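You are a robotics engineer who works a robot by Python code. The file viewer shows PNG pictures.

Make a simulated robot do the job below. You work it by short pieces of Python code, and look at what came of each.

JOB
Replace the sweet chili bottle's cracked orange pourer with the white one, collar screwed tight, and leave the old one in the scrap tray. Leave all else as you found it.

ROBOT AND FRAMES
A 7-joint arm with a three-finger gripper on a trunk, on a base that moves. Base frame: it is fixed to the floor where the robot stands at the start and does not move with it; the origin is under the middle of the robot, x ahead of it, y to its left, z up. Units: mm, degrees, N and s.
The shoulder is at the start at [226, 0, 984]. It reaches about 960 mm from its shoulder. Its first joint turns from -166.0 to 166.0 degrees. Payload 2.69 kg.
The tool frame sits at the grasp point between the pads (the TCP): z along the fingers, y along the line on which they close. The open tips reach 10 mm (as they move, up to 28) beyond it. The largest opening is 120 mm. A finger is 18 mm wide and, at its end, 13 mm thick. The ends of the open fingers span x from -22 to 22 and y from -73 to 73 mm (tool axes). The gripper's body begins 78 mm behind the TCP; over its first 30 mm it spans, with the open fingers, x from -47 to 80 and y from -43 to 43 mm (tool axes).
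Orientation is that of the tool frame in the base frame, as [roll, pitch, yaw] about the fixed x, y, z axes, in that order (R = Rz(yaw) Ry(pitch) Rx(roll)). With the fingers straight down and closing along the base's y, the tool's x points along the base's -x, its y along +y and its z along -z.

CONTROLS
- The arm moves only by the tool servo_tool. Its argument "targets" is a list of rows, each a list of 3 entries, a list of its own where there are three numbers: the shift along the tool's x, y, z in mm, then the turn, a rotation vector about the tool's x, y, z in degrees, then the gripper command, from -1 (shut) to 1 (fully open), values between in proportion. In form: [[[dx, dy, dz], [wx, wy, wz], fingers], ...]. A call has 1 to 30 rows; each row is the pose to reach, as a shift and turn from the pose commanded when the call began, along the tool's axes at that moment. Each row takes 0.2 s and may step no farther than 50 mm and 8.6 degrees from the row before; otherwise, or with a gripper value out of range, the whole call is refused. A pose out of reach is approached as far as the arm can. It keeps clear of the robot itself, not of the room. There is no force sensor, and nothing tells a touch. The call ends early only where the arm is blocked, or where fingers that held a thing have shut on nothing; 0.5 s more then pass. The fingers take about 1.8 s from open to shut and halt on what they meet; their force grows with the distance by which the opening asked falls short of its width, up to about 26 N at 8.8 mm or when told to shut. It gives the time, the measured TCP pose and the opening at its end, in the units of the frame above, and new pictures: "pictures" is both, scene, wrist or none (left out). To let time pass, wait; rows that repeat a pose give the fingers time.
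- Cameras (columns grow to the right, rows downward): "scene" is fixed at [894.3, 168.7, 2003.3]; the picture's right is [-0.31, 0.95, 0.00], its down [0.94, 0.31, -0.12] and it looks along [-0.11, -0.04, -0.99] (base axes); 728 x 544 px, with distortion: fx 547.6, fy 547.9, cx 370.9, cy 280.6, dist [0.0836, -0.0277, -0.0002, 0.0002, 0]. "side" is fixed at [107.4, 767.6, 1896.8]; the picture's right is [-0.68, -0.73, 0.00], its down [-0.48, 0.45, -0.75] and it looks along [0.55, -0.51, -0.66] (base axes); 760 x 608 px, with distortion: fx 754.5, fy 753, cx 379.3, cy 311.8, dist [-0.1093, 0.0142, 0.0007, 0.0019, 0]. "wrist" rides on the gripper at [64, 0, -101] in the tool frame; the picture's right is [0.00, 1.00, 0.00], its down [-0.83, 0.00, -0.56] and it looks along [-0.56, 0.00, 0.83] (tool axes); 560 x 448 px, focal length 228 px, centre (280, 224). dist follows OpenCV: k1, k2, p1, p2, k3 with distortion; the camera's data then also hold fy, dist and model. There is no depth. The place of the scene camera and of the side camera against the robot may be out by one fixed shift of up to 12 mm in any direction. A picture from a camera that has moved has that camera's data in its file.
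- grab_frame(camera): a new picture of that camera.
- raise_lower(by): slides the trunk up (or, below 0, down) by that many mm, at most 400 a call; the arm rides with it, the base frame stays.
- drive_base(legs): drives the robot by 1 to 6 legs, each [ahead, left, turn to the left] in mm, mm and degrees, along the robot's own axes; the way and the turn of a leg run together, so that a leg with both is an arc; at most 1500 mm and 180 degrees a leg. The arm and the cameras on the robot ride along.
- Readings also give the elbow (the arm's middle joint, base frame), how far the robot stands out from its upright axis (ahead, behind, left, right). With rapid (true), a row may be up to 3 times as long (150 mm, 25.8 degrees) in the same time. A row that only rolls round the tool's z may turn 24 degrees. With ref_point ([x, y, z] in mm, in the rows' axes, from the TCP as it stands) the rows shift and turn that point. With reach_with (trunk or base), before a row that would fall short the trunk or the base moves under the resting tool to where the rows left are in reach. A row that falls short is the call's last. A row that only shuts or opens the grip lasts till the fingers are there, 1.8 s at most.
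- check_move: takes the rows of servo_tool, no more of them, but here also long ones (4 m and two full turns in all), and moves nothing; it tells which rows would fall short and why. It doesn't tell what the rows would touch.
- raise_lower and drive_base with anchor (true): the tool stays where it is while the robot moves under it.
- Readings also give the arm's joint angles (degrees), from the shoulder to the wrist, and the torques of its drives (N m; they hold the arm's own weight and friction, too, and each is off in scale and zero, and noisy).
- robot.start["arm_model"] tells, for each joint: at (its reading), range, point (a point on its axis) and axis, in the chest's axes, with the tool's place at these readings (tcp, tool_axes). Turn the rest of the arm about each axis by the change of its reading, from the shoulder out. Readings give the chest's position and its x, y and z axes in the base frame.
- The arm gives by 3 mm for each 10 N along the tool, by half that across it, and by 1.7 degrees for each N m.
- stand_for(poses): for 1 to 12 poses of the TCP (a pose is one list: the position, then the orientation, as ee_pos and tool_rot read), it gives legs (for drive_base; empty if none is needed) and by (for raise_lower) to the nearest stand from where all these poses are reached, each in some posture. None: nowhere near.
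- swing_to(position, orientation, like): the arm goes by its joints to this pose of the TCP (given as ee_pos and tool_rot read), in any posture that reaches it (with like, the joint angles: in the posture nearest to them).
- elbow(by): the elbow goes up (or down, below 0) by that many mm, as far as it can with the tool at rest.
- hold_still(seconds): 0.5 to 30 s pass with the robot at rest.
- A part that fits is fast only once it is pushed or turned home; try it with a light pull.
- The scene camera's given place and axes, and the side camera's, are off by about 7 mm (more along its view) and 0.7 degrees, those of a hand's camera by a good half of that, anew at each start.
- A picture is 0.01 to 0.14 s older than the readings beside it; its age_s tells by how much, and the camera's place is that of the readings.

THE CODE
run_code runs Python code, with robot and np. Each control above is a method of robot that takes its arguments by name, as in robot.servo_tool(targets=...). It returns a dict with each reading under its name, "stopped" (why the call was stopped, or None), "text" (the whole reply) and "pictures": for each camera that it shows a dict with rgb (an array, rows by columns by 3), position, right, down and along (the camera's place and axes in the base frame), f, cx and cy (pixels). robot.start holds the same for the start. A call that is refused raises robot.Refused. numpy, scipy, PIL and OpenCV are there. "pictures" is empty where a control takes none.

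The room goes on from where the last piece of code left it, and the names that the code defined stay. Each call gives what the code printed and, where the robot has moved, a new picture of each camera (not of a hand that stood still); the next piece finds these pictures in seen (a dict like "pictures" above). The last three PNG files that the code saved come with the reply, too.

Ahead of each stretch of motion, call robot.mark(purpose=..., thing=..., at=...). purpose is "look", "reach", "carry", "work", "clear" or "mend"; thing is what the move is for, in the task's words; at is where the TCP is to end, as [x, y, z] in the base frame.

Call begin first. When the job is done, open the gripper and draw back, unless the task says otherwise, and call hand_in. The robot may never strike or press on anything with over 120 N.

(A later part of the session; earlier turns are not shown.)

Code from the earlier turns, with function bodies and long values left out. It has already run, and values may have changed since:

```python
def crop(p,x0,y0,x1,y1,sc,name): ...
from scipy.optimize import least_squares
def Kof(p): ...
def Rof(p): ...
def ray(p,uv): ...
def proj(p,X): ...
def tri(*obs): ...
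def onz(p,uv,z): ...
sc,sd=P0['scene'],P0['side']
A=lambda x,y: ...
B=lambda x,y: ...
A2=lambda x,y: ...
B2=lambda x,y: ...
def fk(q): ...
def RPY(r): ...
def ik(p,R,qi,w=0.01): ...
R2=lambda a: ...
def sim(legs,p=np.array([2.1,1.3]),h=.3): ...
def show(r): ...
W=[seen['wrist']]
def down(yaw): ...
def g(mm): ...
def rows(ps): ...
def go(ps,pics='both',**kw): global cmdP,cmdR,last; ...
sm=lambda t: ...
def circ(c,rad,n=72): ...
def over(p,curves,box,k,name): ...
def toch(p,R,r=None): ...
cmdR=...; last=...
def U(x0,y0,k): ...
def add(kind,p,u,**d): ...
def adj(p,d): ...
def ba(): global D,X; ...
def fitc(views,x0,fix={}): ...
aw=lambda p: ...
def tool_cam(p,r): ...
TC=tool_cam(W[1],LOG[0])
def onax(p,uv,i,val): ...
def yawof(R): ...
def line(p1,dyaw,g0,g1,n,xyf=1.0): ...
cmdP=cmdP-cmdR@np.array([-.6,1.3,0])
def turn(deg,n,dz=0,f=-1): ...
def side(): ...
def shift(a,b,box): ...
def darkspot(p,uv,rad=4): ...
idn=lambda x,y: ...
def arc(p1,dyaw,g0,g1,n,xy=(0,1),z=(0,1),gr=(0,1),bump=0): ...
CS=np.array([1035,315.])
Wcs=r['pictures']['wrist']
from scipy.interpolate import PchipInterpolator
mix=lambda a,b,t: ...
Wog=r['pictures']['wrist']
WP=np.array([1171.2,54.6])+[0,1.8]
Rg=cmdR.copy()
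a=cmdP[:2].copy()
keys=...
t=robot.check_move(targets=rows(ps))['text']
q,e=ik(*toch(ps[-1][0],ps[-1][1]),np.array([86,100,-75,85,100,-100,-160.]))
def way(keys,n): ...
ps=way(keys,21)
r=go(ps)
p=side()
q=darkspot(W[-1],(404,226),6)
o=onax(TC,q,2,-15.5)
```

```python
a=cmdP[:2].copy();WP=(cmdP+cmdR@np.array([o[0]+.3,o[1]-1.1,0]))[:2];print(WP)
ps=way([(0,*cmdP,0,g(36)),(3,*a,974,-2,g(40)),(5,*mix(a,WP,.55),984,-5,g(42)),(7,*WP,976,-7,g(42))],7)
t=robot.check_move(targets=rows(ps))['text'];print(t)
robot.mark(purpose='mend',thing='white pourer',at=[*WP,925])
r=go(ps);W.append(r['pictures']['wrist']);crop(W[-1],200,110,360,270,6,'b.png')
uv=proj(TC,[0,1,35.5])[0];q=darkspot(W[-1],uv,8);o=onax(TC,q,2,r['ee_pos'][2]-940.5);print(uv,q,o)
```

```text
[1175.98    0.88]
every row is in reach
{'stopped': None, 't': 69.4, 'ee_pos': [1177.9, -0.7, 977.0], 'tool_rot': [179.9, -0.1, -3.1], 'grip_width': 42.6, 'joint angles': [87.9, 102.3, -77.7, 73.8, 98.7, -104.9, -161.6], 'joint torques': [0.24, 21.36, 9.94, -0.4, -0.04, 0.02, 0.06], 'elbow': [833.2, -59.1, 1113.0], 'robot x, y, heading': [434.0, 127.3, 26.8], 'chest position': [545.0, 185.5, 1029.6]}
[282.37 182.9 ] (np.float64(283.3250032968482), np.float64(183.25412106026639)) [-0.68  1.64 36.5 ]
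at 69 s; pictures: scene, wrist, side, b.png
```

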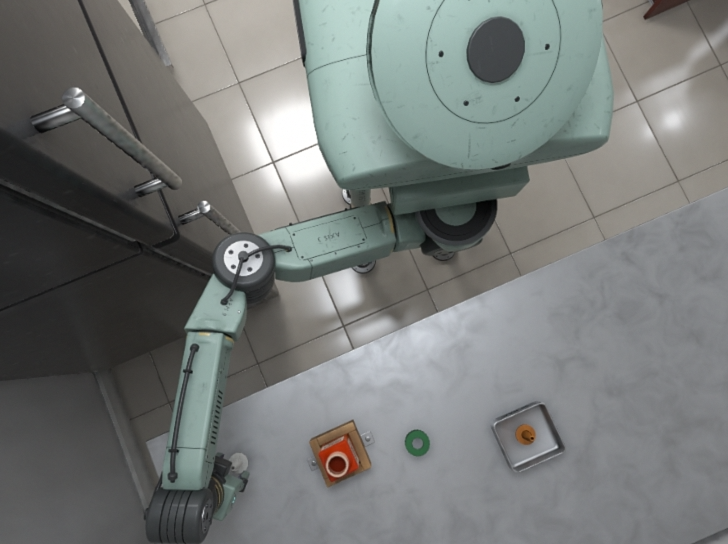

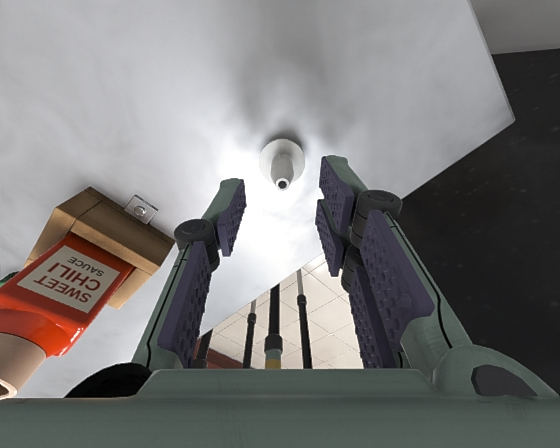

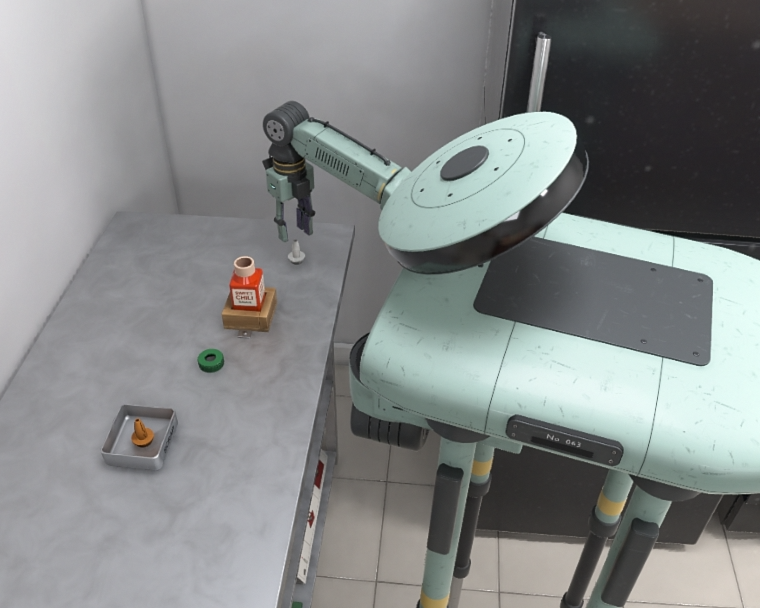

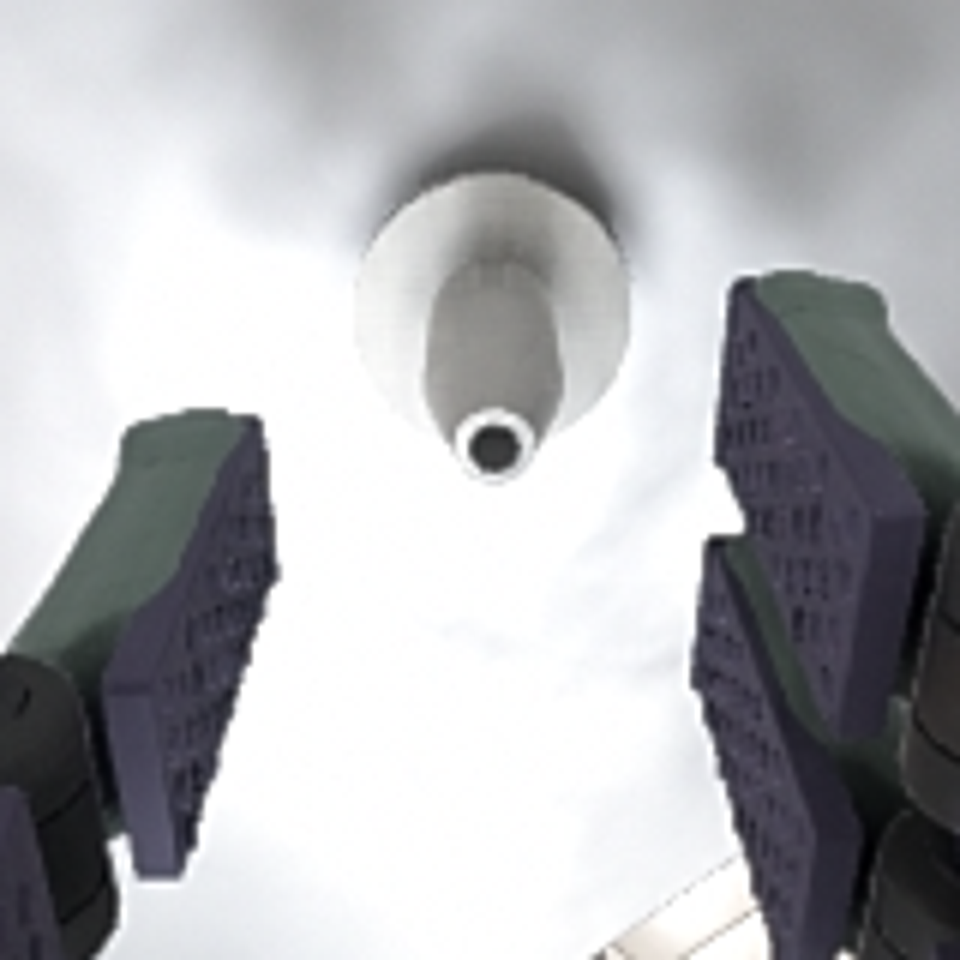

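```python
o=onax(TC,U(200,110,6)(494,448),2,36);print(o)
pg=cmdP+cmdR@np.array([o[0]+.3,o[1]-1.1,0]);pg[2]=924.5
robot.mark(purpose='reach',thing='white pourer',at=pg.tolist())
r=go(line(pg,0,g(42),g(32),5));W.append(r['pictures']['wrist']);crop(W[-1],200,120,360,280,6,'a.png')
uv=proj(TC,[0,1,-16])[0];q=darkspot(W[-1],uv,8);q=darkspot(W[-1],q,7);o=onax(TC,q,2,-16);print(uv,q,o)
```

```text
[-1.46  0.99 36.  ]
{'stopped': None, 't': 70.8, 'ee_pos': [1176.4, -2.7, 926.0], 'tool_rot': [179.9, -0.1, -3.0], 'grip_width': 31.9, 'joint angles': [89.7, 99.0, -81.2, 78.0, 97.1, -100.3, -160.5], 'joint torques': [0.33, 21.29, 10.23, -0.44, -0.08, 0.06, 0.04], 'elbow': [826.0, -67.1, 1093.4], 'robot x, y, heading': [434.1, 127.3, 26.8], 'chest position': [545.0, 185.5, 1029.1]}
[283.25 228.41] (np.float64(281.58598933263954), np.float64(227.34870560686878)) [  0.6    0.23 -16.  ]
at 71 s; pictures: scene, wrist, side, a.png
```

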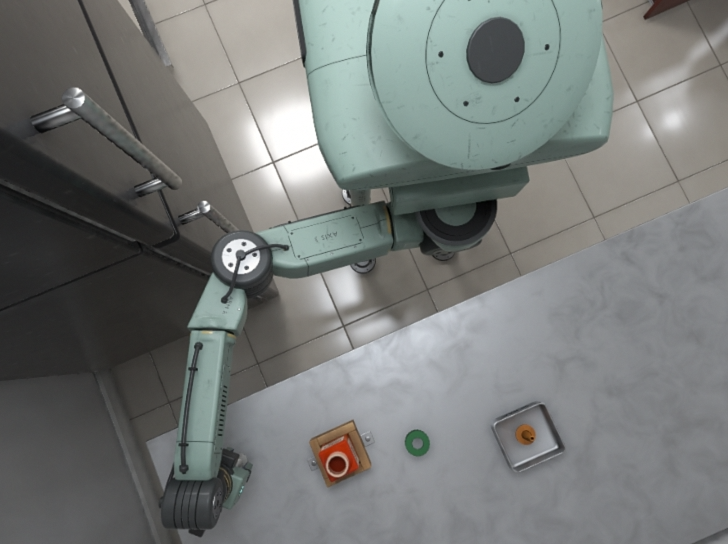

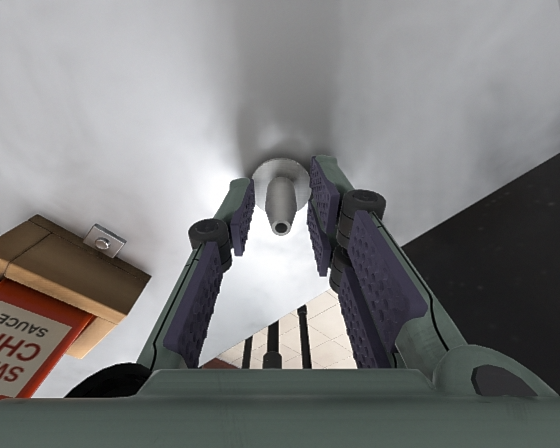

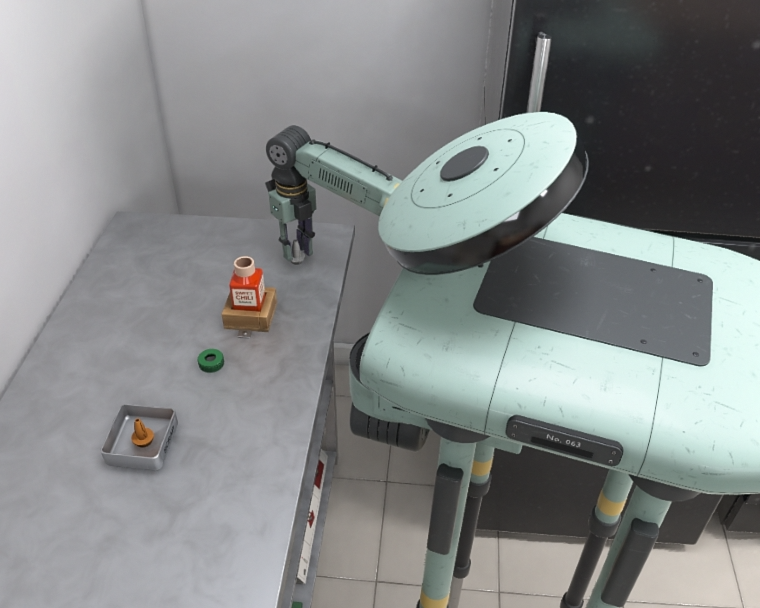

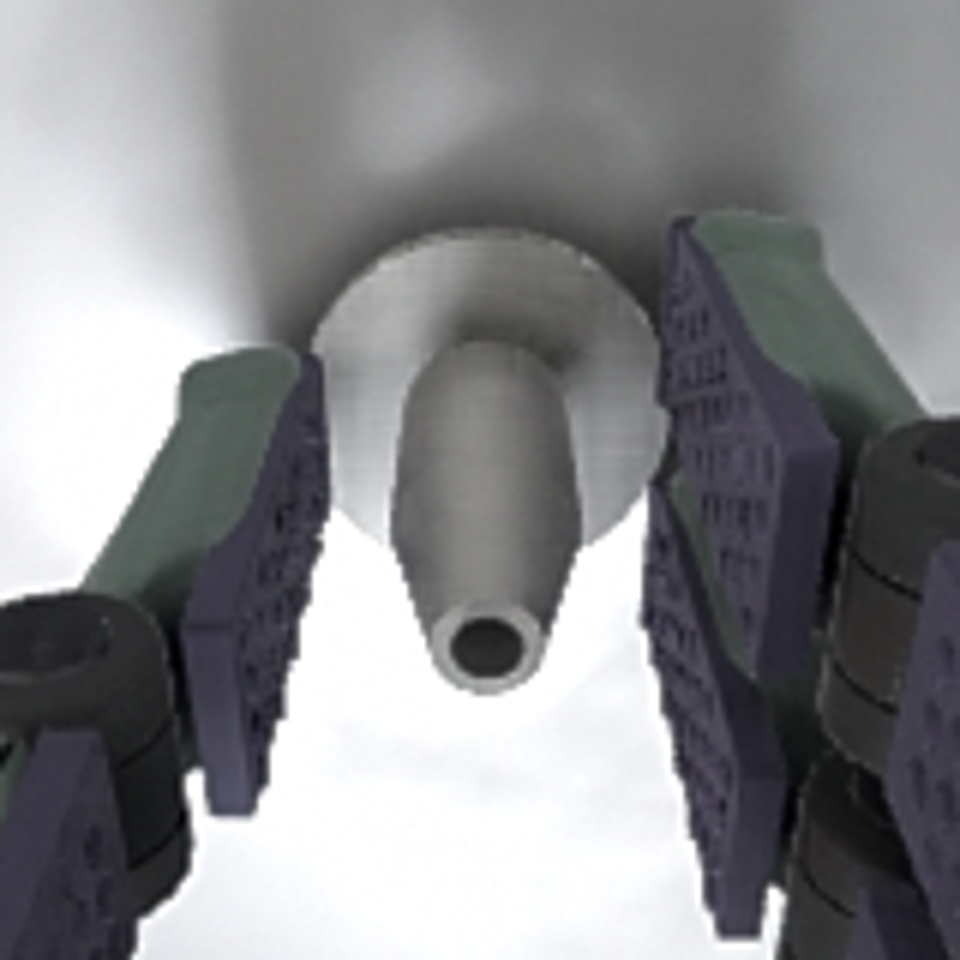

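```python
pg=cmdP+cmdR@np.array([.4,-.6,.5])
r=go([(pg,cmdR,g(24)),(pg,cmdR,-1)],'wrist');crop(r['pictures']['wrist'],200,120,360,280,6,'a.png')
a=cmdP[:2].copy();NB=np.array([1097.7,180.5]);dy=28.9-yawof(cmdR)
ps=way([(0,*cmdP,0,-1),(2,*a,960,0,-1),(5,*mix(a,NB,.15),1050,dy*.08,-1),(8,*mix(a,NB,.55),1088,dy*.45,-1),(11,*mix(a,NB,.93),1088,dy*.88,-1),(14,*NB,1072,dy,-1)],14)
t=robot.check_move(targets=rows(ps))['text'];print(t)
if t.startswith('every') and 13<r['grip_width']<18:
    robot.mark(purpose='carry',thing='white pourer: into the bottle neck',at=[*NB,1050])
    r=go(ps);W.append(r['pictures']['wrist']);crop(W[-1],200,120,360,280,6,'b.png');p=side();crop(p,205,205,285,305,10,'c.png')
```

```text
{'stopped': None, 't': 72.0, 'ee_pos': [1177.0, -0.9, 924.6], 'tool_rot': [179.9, -0.1, -3.0], 'grip_width': 15.7, 'joint angles': [89.6, 98.9, -81.2, 78.2, 97.0, -100.2, -160.2], 'joint torques': [-0.06, 21.22, 9.99, -0.42, -0.03, -0.03, 0.01], 'elbow': [826.4, -66.7, 1089.3], 'robot x, y, heading': [434.0, 127.3, 26.8], 'chest position': [545.0, 185.5, 1029.2]}
every row is in reach
{'stopped': None, 't': 75.3, 'ee_pos': [1097.3, 177.9, 1072.4], 'tool_rot': [-179.6, -0.1, 28.8], 'grip_width': 15.7, 'joint angles': [84.1, 109.2, -65.6, 93.8, 112.7, -111.4, -163.4], 'joint torques': [0.04, 16.46, 9.57, -2.31, -0.07, 0.07, -0.01], 'elbow': [842.6, -33.3, 1164.7], 'robot x, y, heading': [434.1, 127.3, 26.8], 'chest position': [545.0, 185.5, 1029.9]}
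at 75 s; pictures: scene, wrist, side, a.png, b.png, c.png
```

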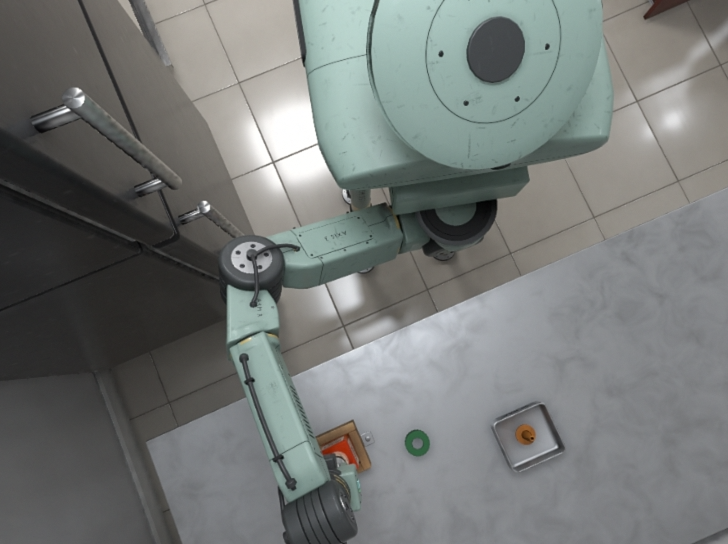

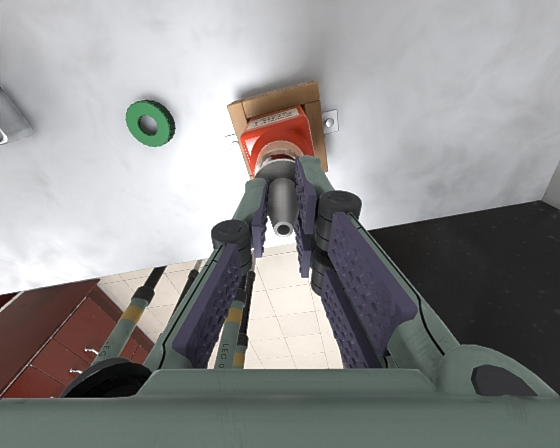

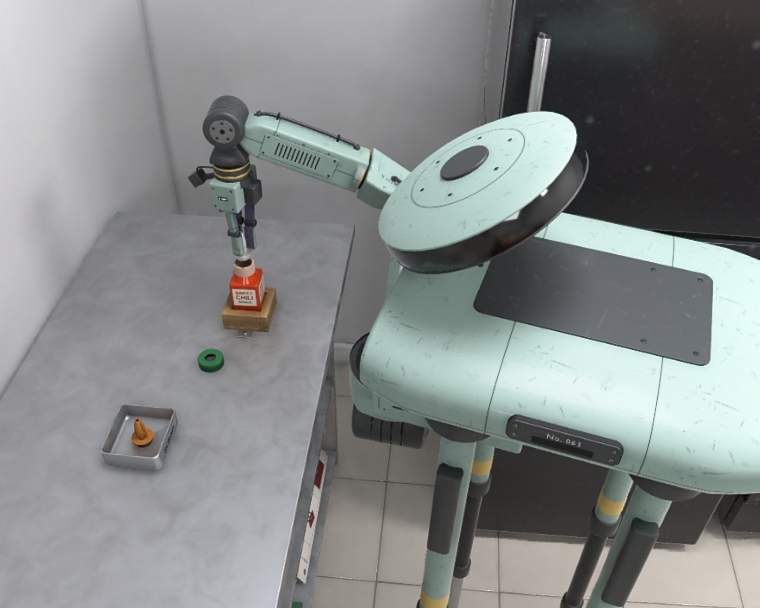

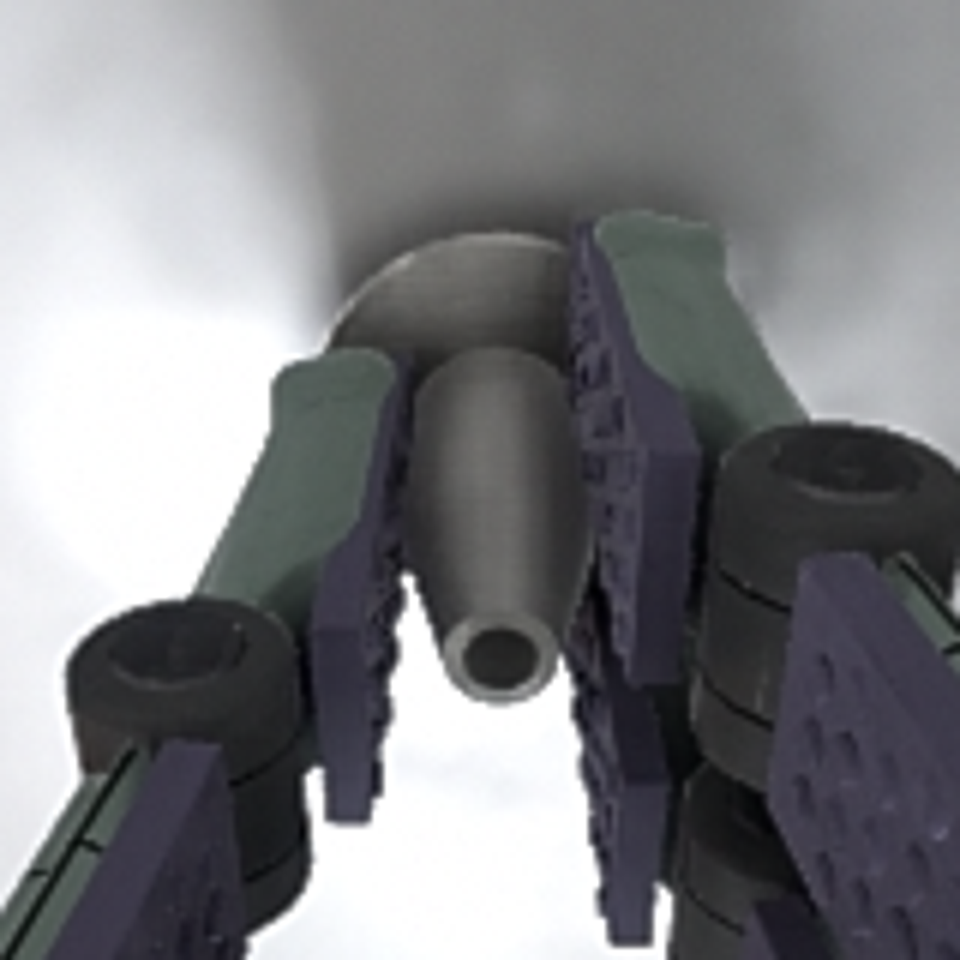

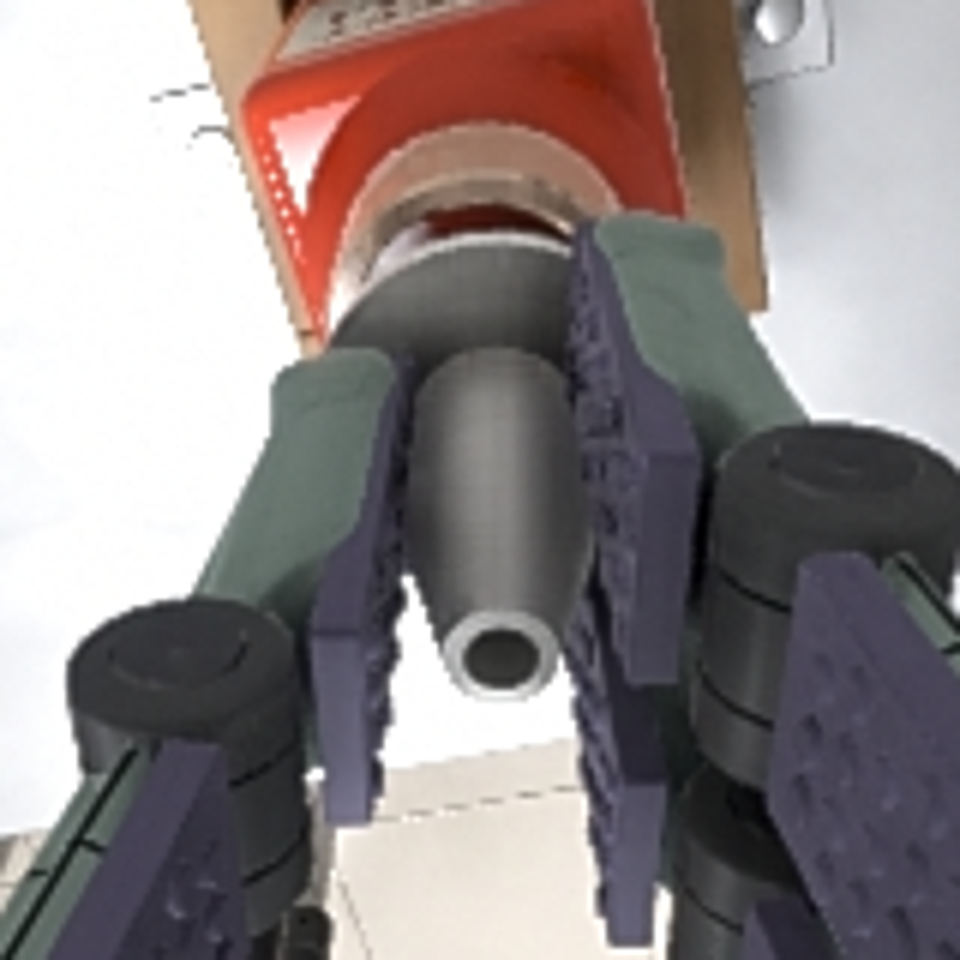

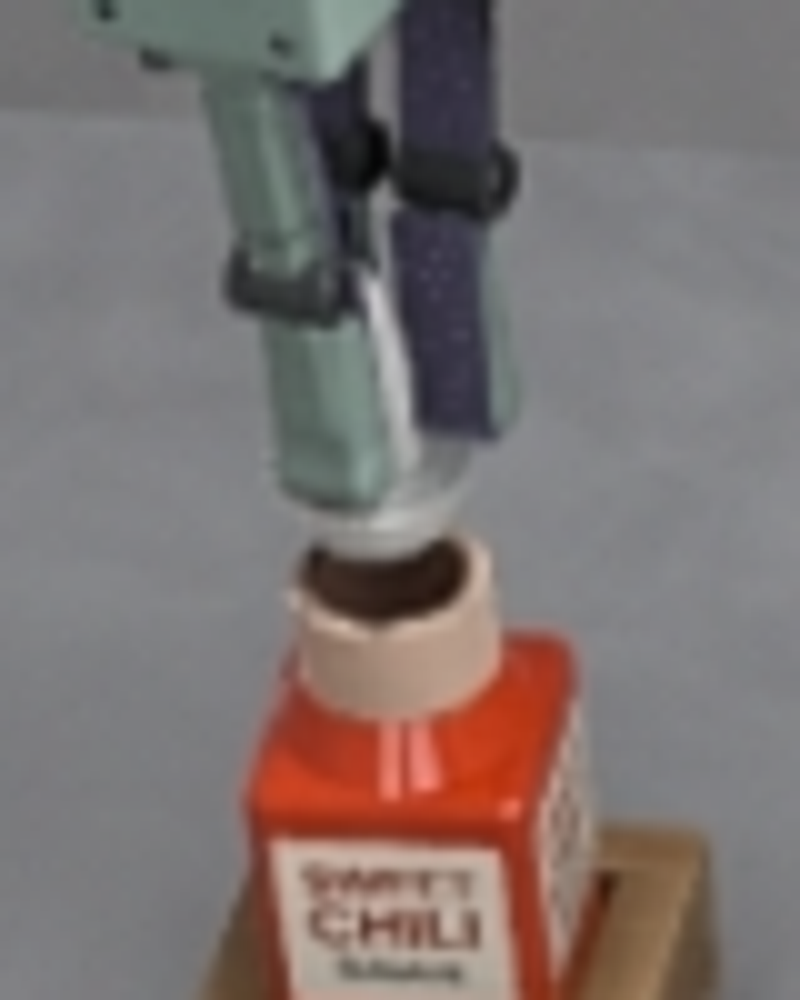

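```python
from scipy.ndimage import map_coordinates
def edgefit(p,cam,c,rad,z,angs,feat,span=4,fixr=None):
    im=feat(p['rgb'].astype(float));pts=[]
    for a_ in np.radians(angs):
        rr=np.linspace(rad-span,rad+span,81);Q=np.c_[c[0]+rr*np.cos(a_),c[1]+rr*np.sin(a_),0*rr+z]
        u=proj(cam,Q)-.5;v=map_coordinates(im,[u[:,1],u[:,0]],order=3);d=np.gradient(v);i=np.argmax(d);pts.append(Q[i,:2])
    pts=np.array(pts)
    r=least_squares(lambda x:np.linalg.norm(pts-x[:2],axis=1)-(fixr or x[2]),[*c,rad],loss='soft_l1',f_scale=.3);return r.x,round(np.std(r.fun),2)
negG=lambda im:-im[...,1]
angs=np.arange(-65,36,4)
for p,zt in((Wog,1050),(W[-1],1072.4)):
    print(edgefit(p,TC,[0,0],19,zt-1002,angs,negG),edgefit(p,TC,[0,0],19,zt-1002,angs,negG,fixr=19))
u7=U(200,120,6)
print(fitc([(TC,[u7(*a) for a in[(375,255),(420,218),(480,201),(530,210),(565,232)]])],[0,0,49.5,15],{2:49.5}))
print(onax(TC,u7(497,659),2,-16.3),onax(TC,u7(501,658),2,-16))
```

```text
(array([-1.26,  1.04, 19.21]), np.float64(0.11)) (array([-1.03,  0.98, 19.  ]), np.float64(0.12))
(array([-0.78,  0.04, 18.98]), np.float64(0.16)) (array([-0.8 ,  0.04, 19.  ]), np.float64(0.16))
(array([-0.11, -0.38, 49.5 , 14.86]), np.float64(0.08625388013295483))
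[ -0.59   0.81 -16.3 ] [ -0.71   1.12 -16.  ]
at 75 s; pictures: none, as the robot has not moved
```

```python
pg=cmdP+cmdR@np.array([.3,-1.1,0]);print(pg)
ps=[(np.r_[pg[:2],z],cmdR,-1) for z in(1068,1063,1059,1055,1051.5,1048.8)]
robot.mark(purpose='carry',thing='white pourer: into the bottle neck',at=ps[-1][0].tolist())
r=go(ps);W.append(r['pictures']['wrist']);crop(W[-1],200,120,360,280,6,'b.png');p=side();crop(p,205,205,285,305,10,'c.png')
print(edgefit(W[-1],TC,[0,0],19,48,angs,negG,fixr=19))
```

```text
[1097.43  181.61 1072.  ]
{'stopped': None, 't': 76.7, 'ee_pos': [1098.5, 178.1, 1052.1], 'tool_rot': [-179.6, 0.0, 28.8], 'grip_width': 15.7, 'joint angles': [84.7, 108.0, -67.0, 96.1, 111.9, -109.6, -162.8], 'joint torques': [-0.58, 16.47, 9.27, -2.24, -0.05, 0.4, 0.02], 'elbow': [841.8, -37.5, 1154.3], 'robot x, y, heading': [434.0, 127.3, 26.8], 'chest position': [545.1, 183.7, 1029.7]}
(array([-0.32,  1.02, 19.  ]), np.float64(0.15))
at 77 s; pictures: scene, wrist, side, b.png, c.png
```

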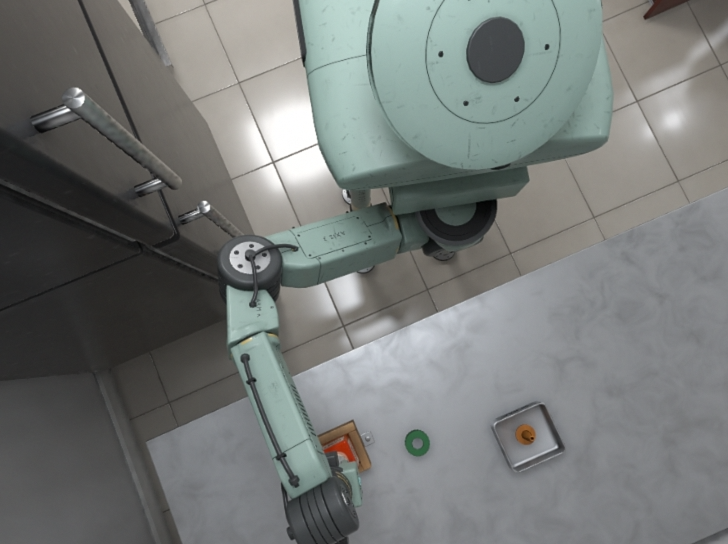

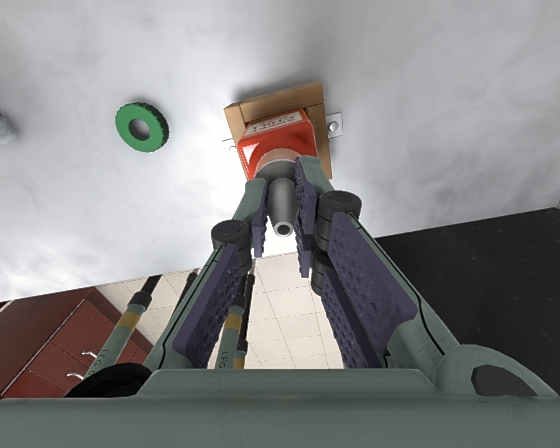

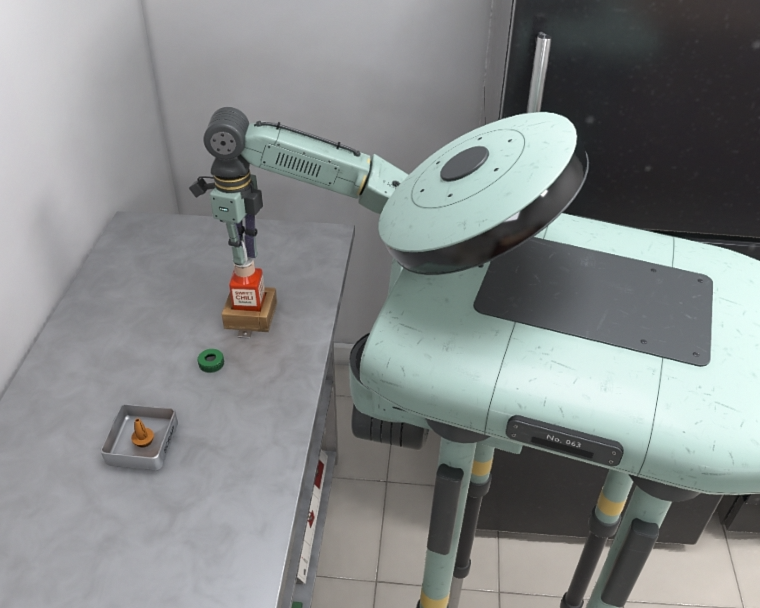

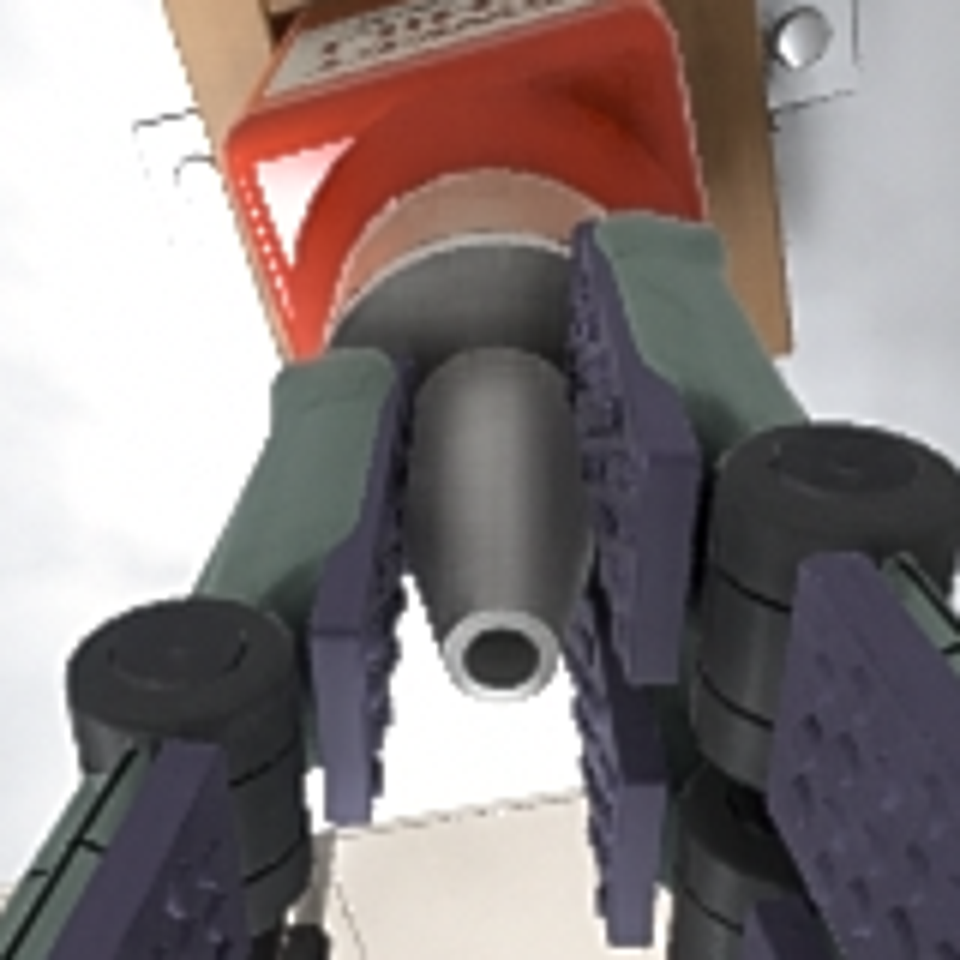

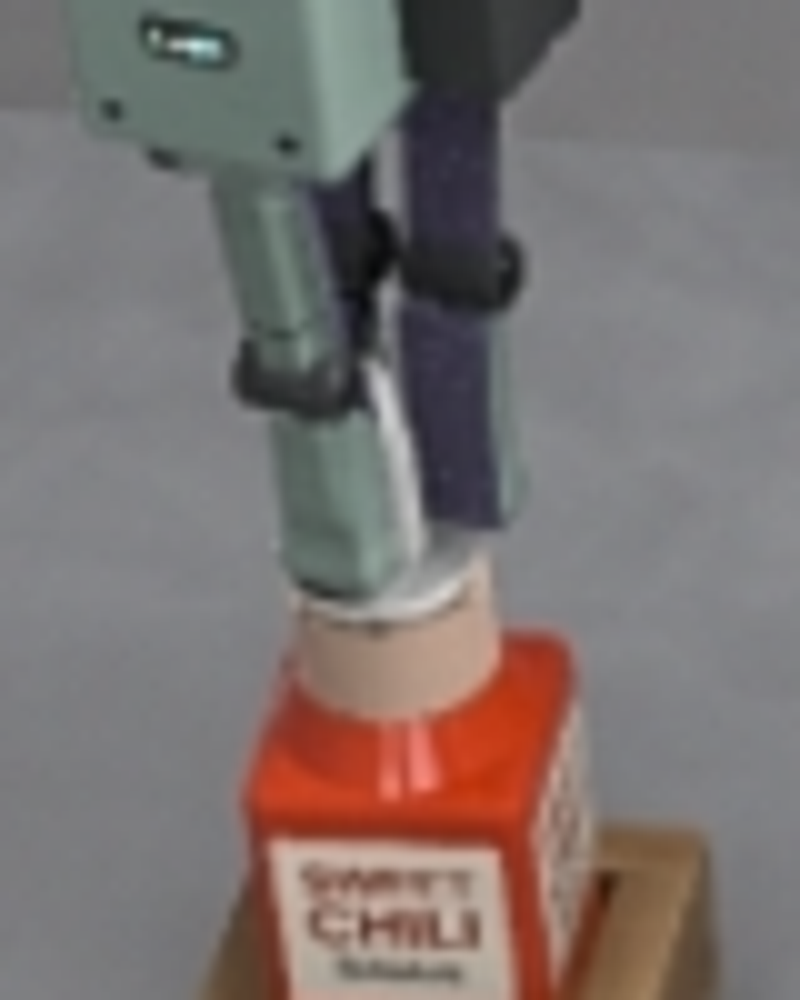

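```python
robot.mark(purpose='work',thing='white pourer: press it home',at=[1097.8,178.5,1050])
r=go([(cmdP+[-.3,0,-3.2],cmdR,-1)]);W.append(r['pictures']['wrist']);crop(W[-1],200,120,360,280,6,'b.png');p=side();crop(p,205,205,285,305,10,'c.png')
print(edgefit(W[-1],TC,[0,0],19,48,angs,negG,fixr=19))
```

```text
{'stopped': None, 't': 77.1, 'ee_pos': [1097.9, 178.8, 1048.9], 'tool_rot': [-179.7, -0.1, 28.8], 'grip_width': 15.7, 'joint angles': [84.8, 107.6, -67.1, 96.6, 111.5, -109.4, -162.6], 'joint torques': [-0.31, 14.28, 7.74, -1.19, 0.06, 0.4, 0.1], 'elbow': [839.5, -43.3, 1151.2], 'robot x, y, heading': [434.1, 127.3, 26.8], 'chest position': [544.9, 183.7, 1029.9]}
(array([-1.1 ,  0.89, 19.  ]), np.float64(0.14))
at 77 s; pictures: scene, wrist, side, b.png, c.png
```

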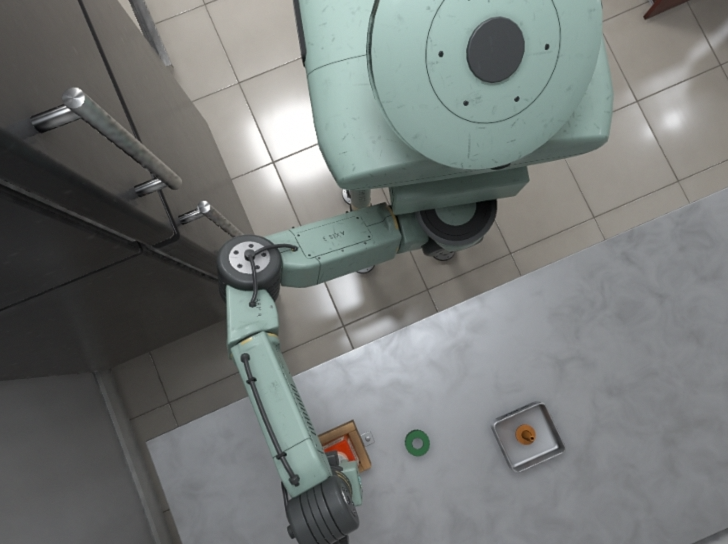

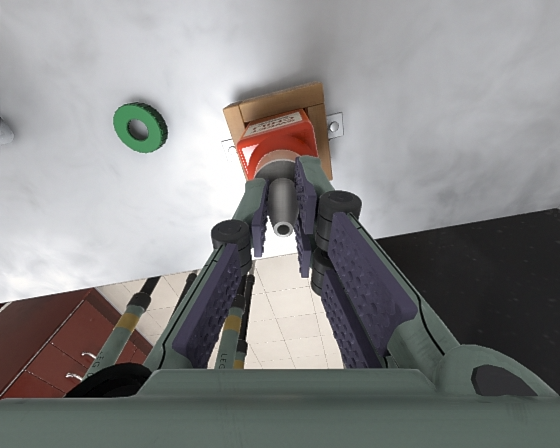

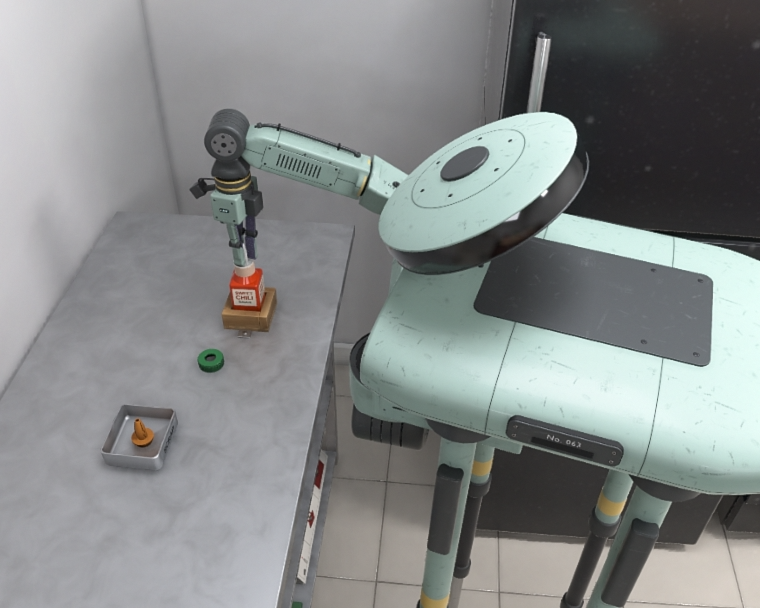

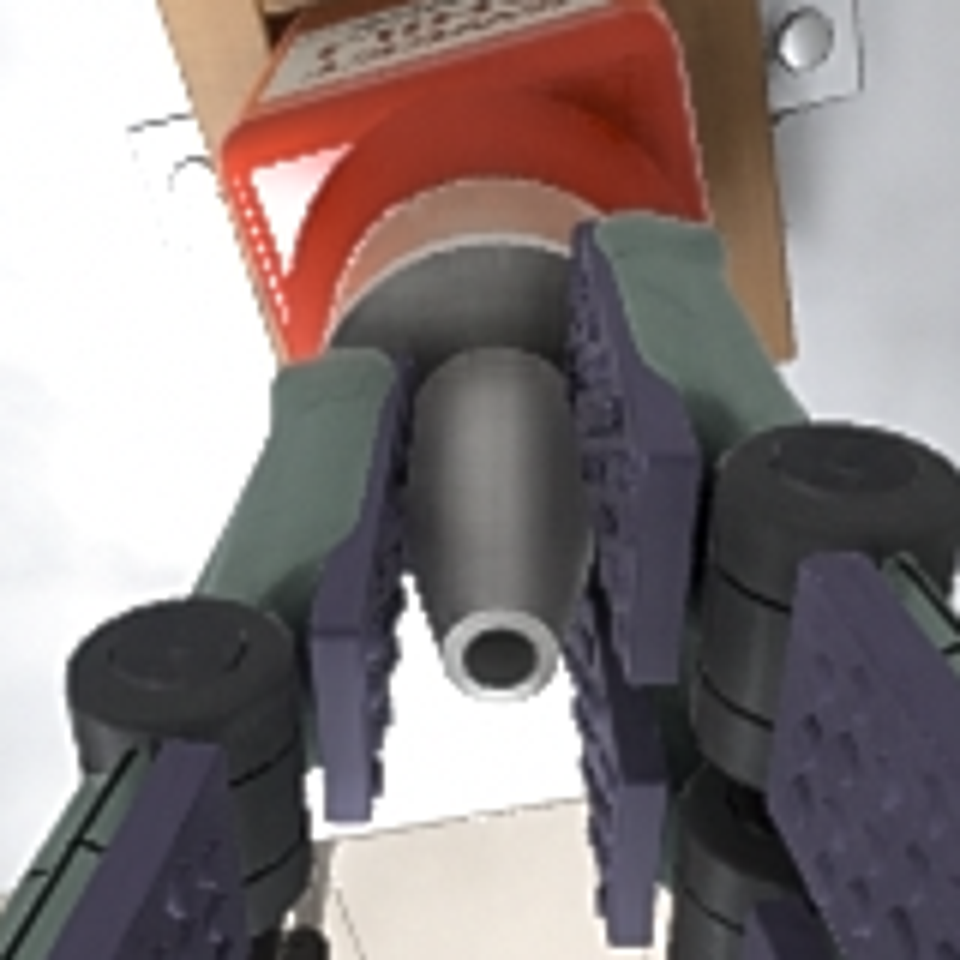

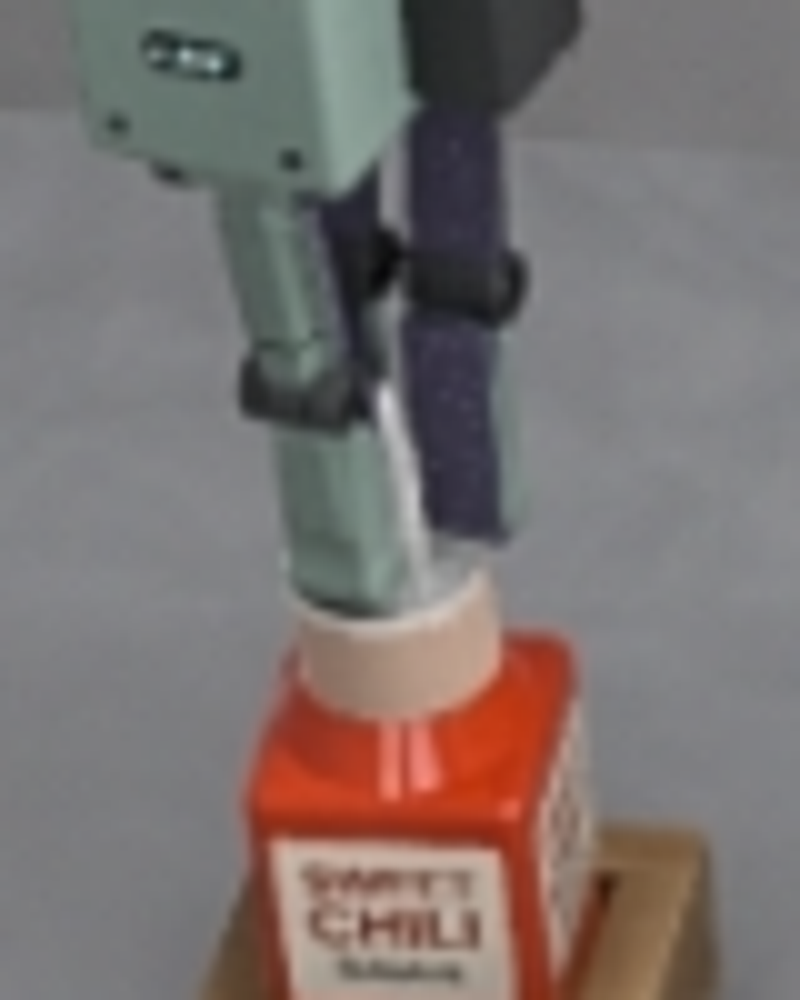

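```python
cmdP=cmdP+[0,0,2];NB=cmdP[:2].copy();Rg=cmdR.copy()
robot.mark(purpose='clear',thing='white pourer',at=[*NB,1100])
r=go([(cmdP+[0,0,1],Rg,g(22)),(cmdP+[0,0,1],Rg,g(36))],'wrist');Wws=r['pictures']['wrist'];crop(Wws,200,140,360,300,6,'a.png')
ps=way([(0,*cmdP,0,g(36)),(3,*NB,1098,0,g(46)),(5,*mix(NB,CS,.3),1106,0,g(52)),(7,*mix(NB,CS,.72),1094,0,g(60)),(10,*CS,1025,0,g(68)),(13,*CS,945,0,g(70))],14)
t=robot.check_move(targets=rows(ps))['text'];print(t)
robot.mark(purpose='reach',thing='collar',at=[*CS,909])
r=go(ps);W.append(r['pictures']['wrist']);crop(W[-1],200,100,360,260,6,'b.png');p=side();crop(p,205,205,285,305,10,'c.png')
notgreen=lambda im:-(im[...,1]-(im[...,0]+im[...,2])/2)/(im.sum(2)+30)
ab=np.r_[np.arange(95,266,5)]
print(edgefit(Wcs,TC,[0,0],23.5,6,ab,notgreen),edgefit(W[-1],TC,[0,0],23.5,6+r['ee_pos'][2]-909.2,ab,notgreen,span=6))
```

```text
{'stopped': None, 't': 78.3, 'ee_pos': [1098.1, 179.5, 1046.3], 'tool_rot': [-179.7, -0.1, 28.8], 'grip_width': 36.7, 'joint angles': [84.9, 107.5, -67.1, 96.8, 111.4, -109.3, -162.5], 'joint torques': [-0.01, 16.5, 9.46, -2.41, -0.01, 0.02, 0.0], 'elbow': [839.5, -43.3, 1151.2], 'robot x, y, heading': [434.0, 127.3, 26.8], 'chest position': [545.2, 183.8, 1029.7]}
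every row is in reach
{'stopped': None, 't': 81.7, 'ee_pos': [1036.5, 314.8, 943.6], 'tool_rot': [180.0, -0.1, 28.7], 'grip_width': 71.1, 'joint angles': [76.8, 106.1, -76.2, 116.9, 110.6, -94.5, -139.0], 'joint torques': [0.22, 14.64, 10.05, -2.86, -0.06, -0.01, 0.01], 'elbow': [885.4, -12.5, 1134.1], 'robot x, y, heading': [434.0, 127.3, 26.8], 'chest position': [545.1, 183.7, 1029.5]}
(array([-0.19,  0.47, 23.38]), np.float64(0.13)) (array([-0.66,  0.33, 23.46]), np.float64(0.17))
at 82 s; pictures: scene, wrist, side, a.png, b.png, c.png
```

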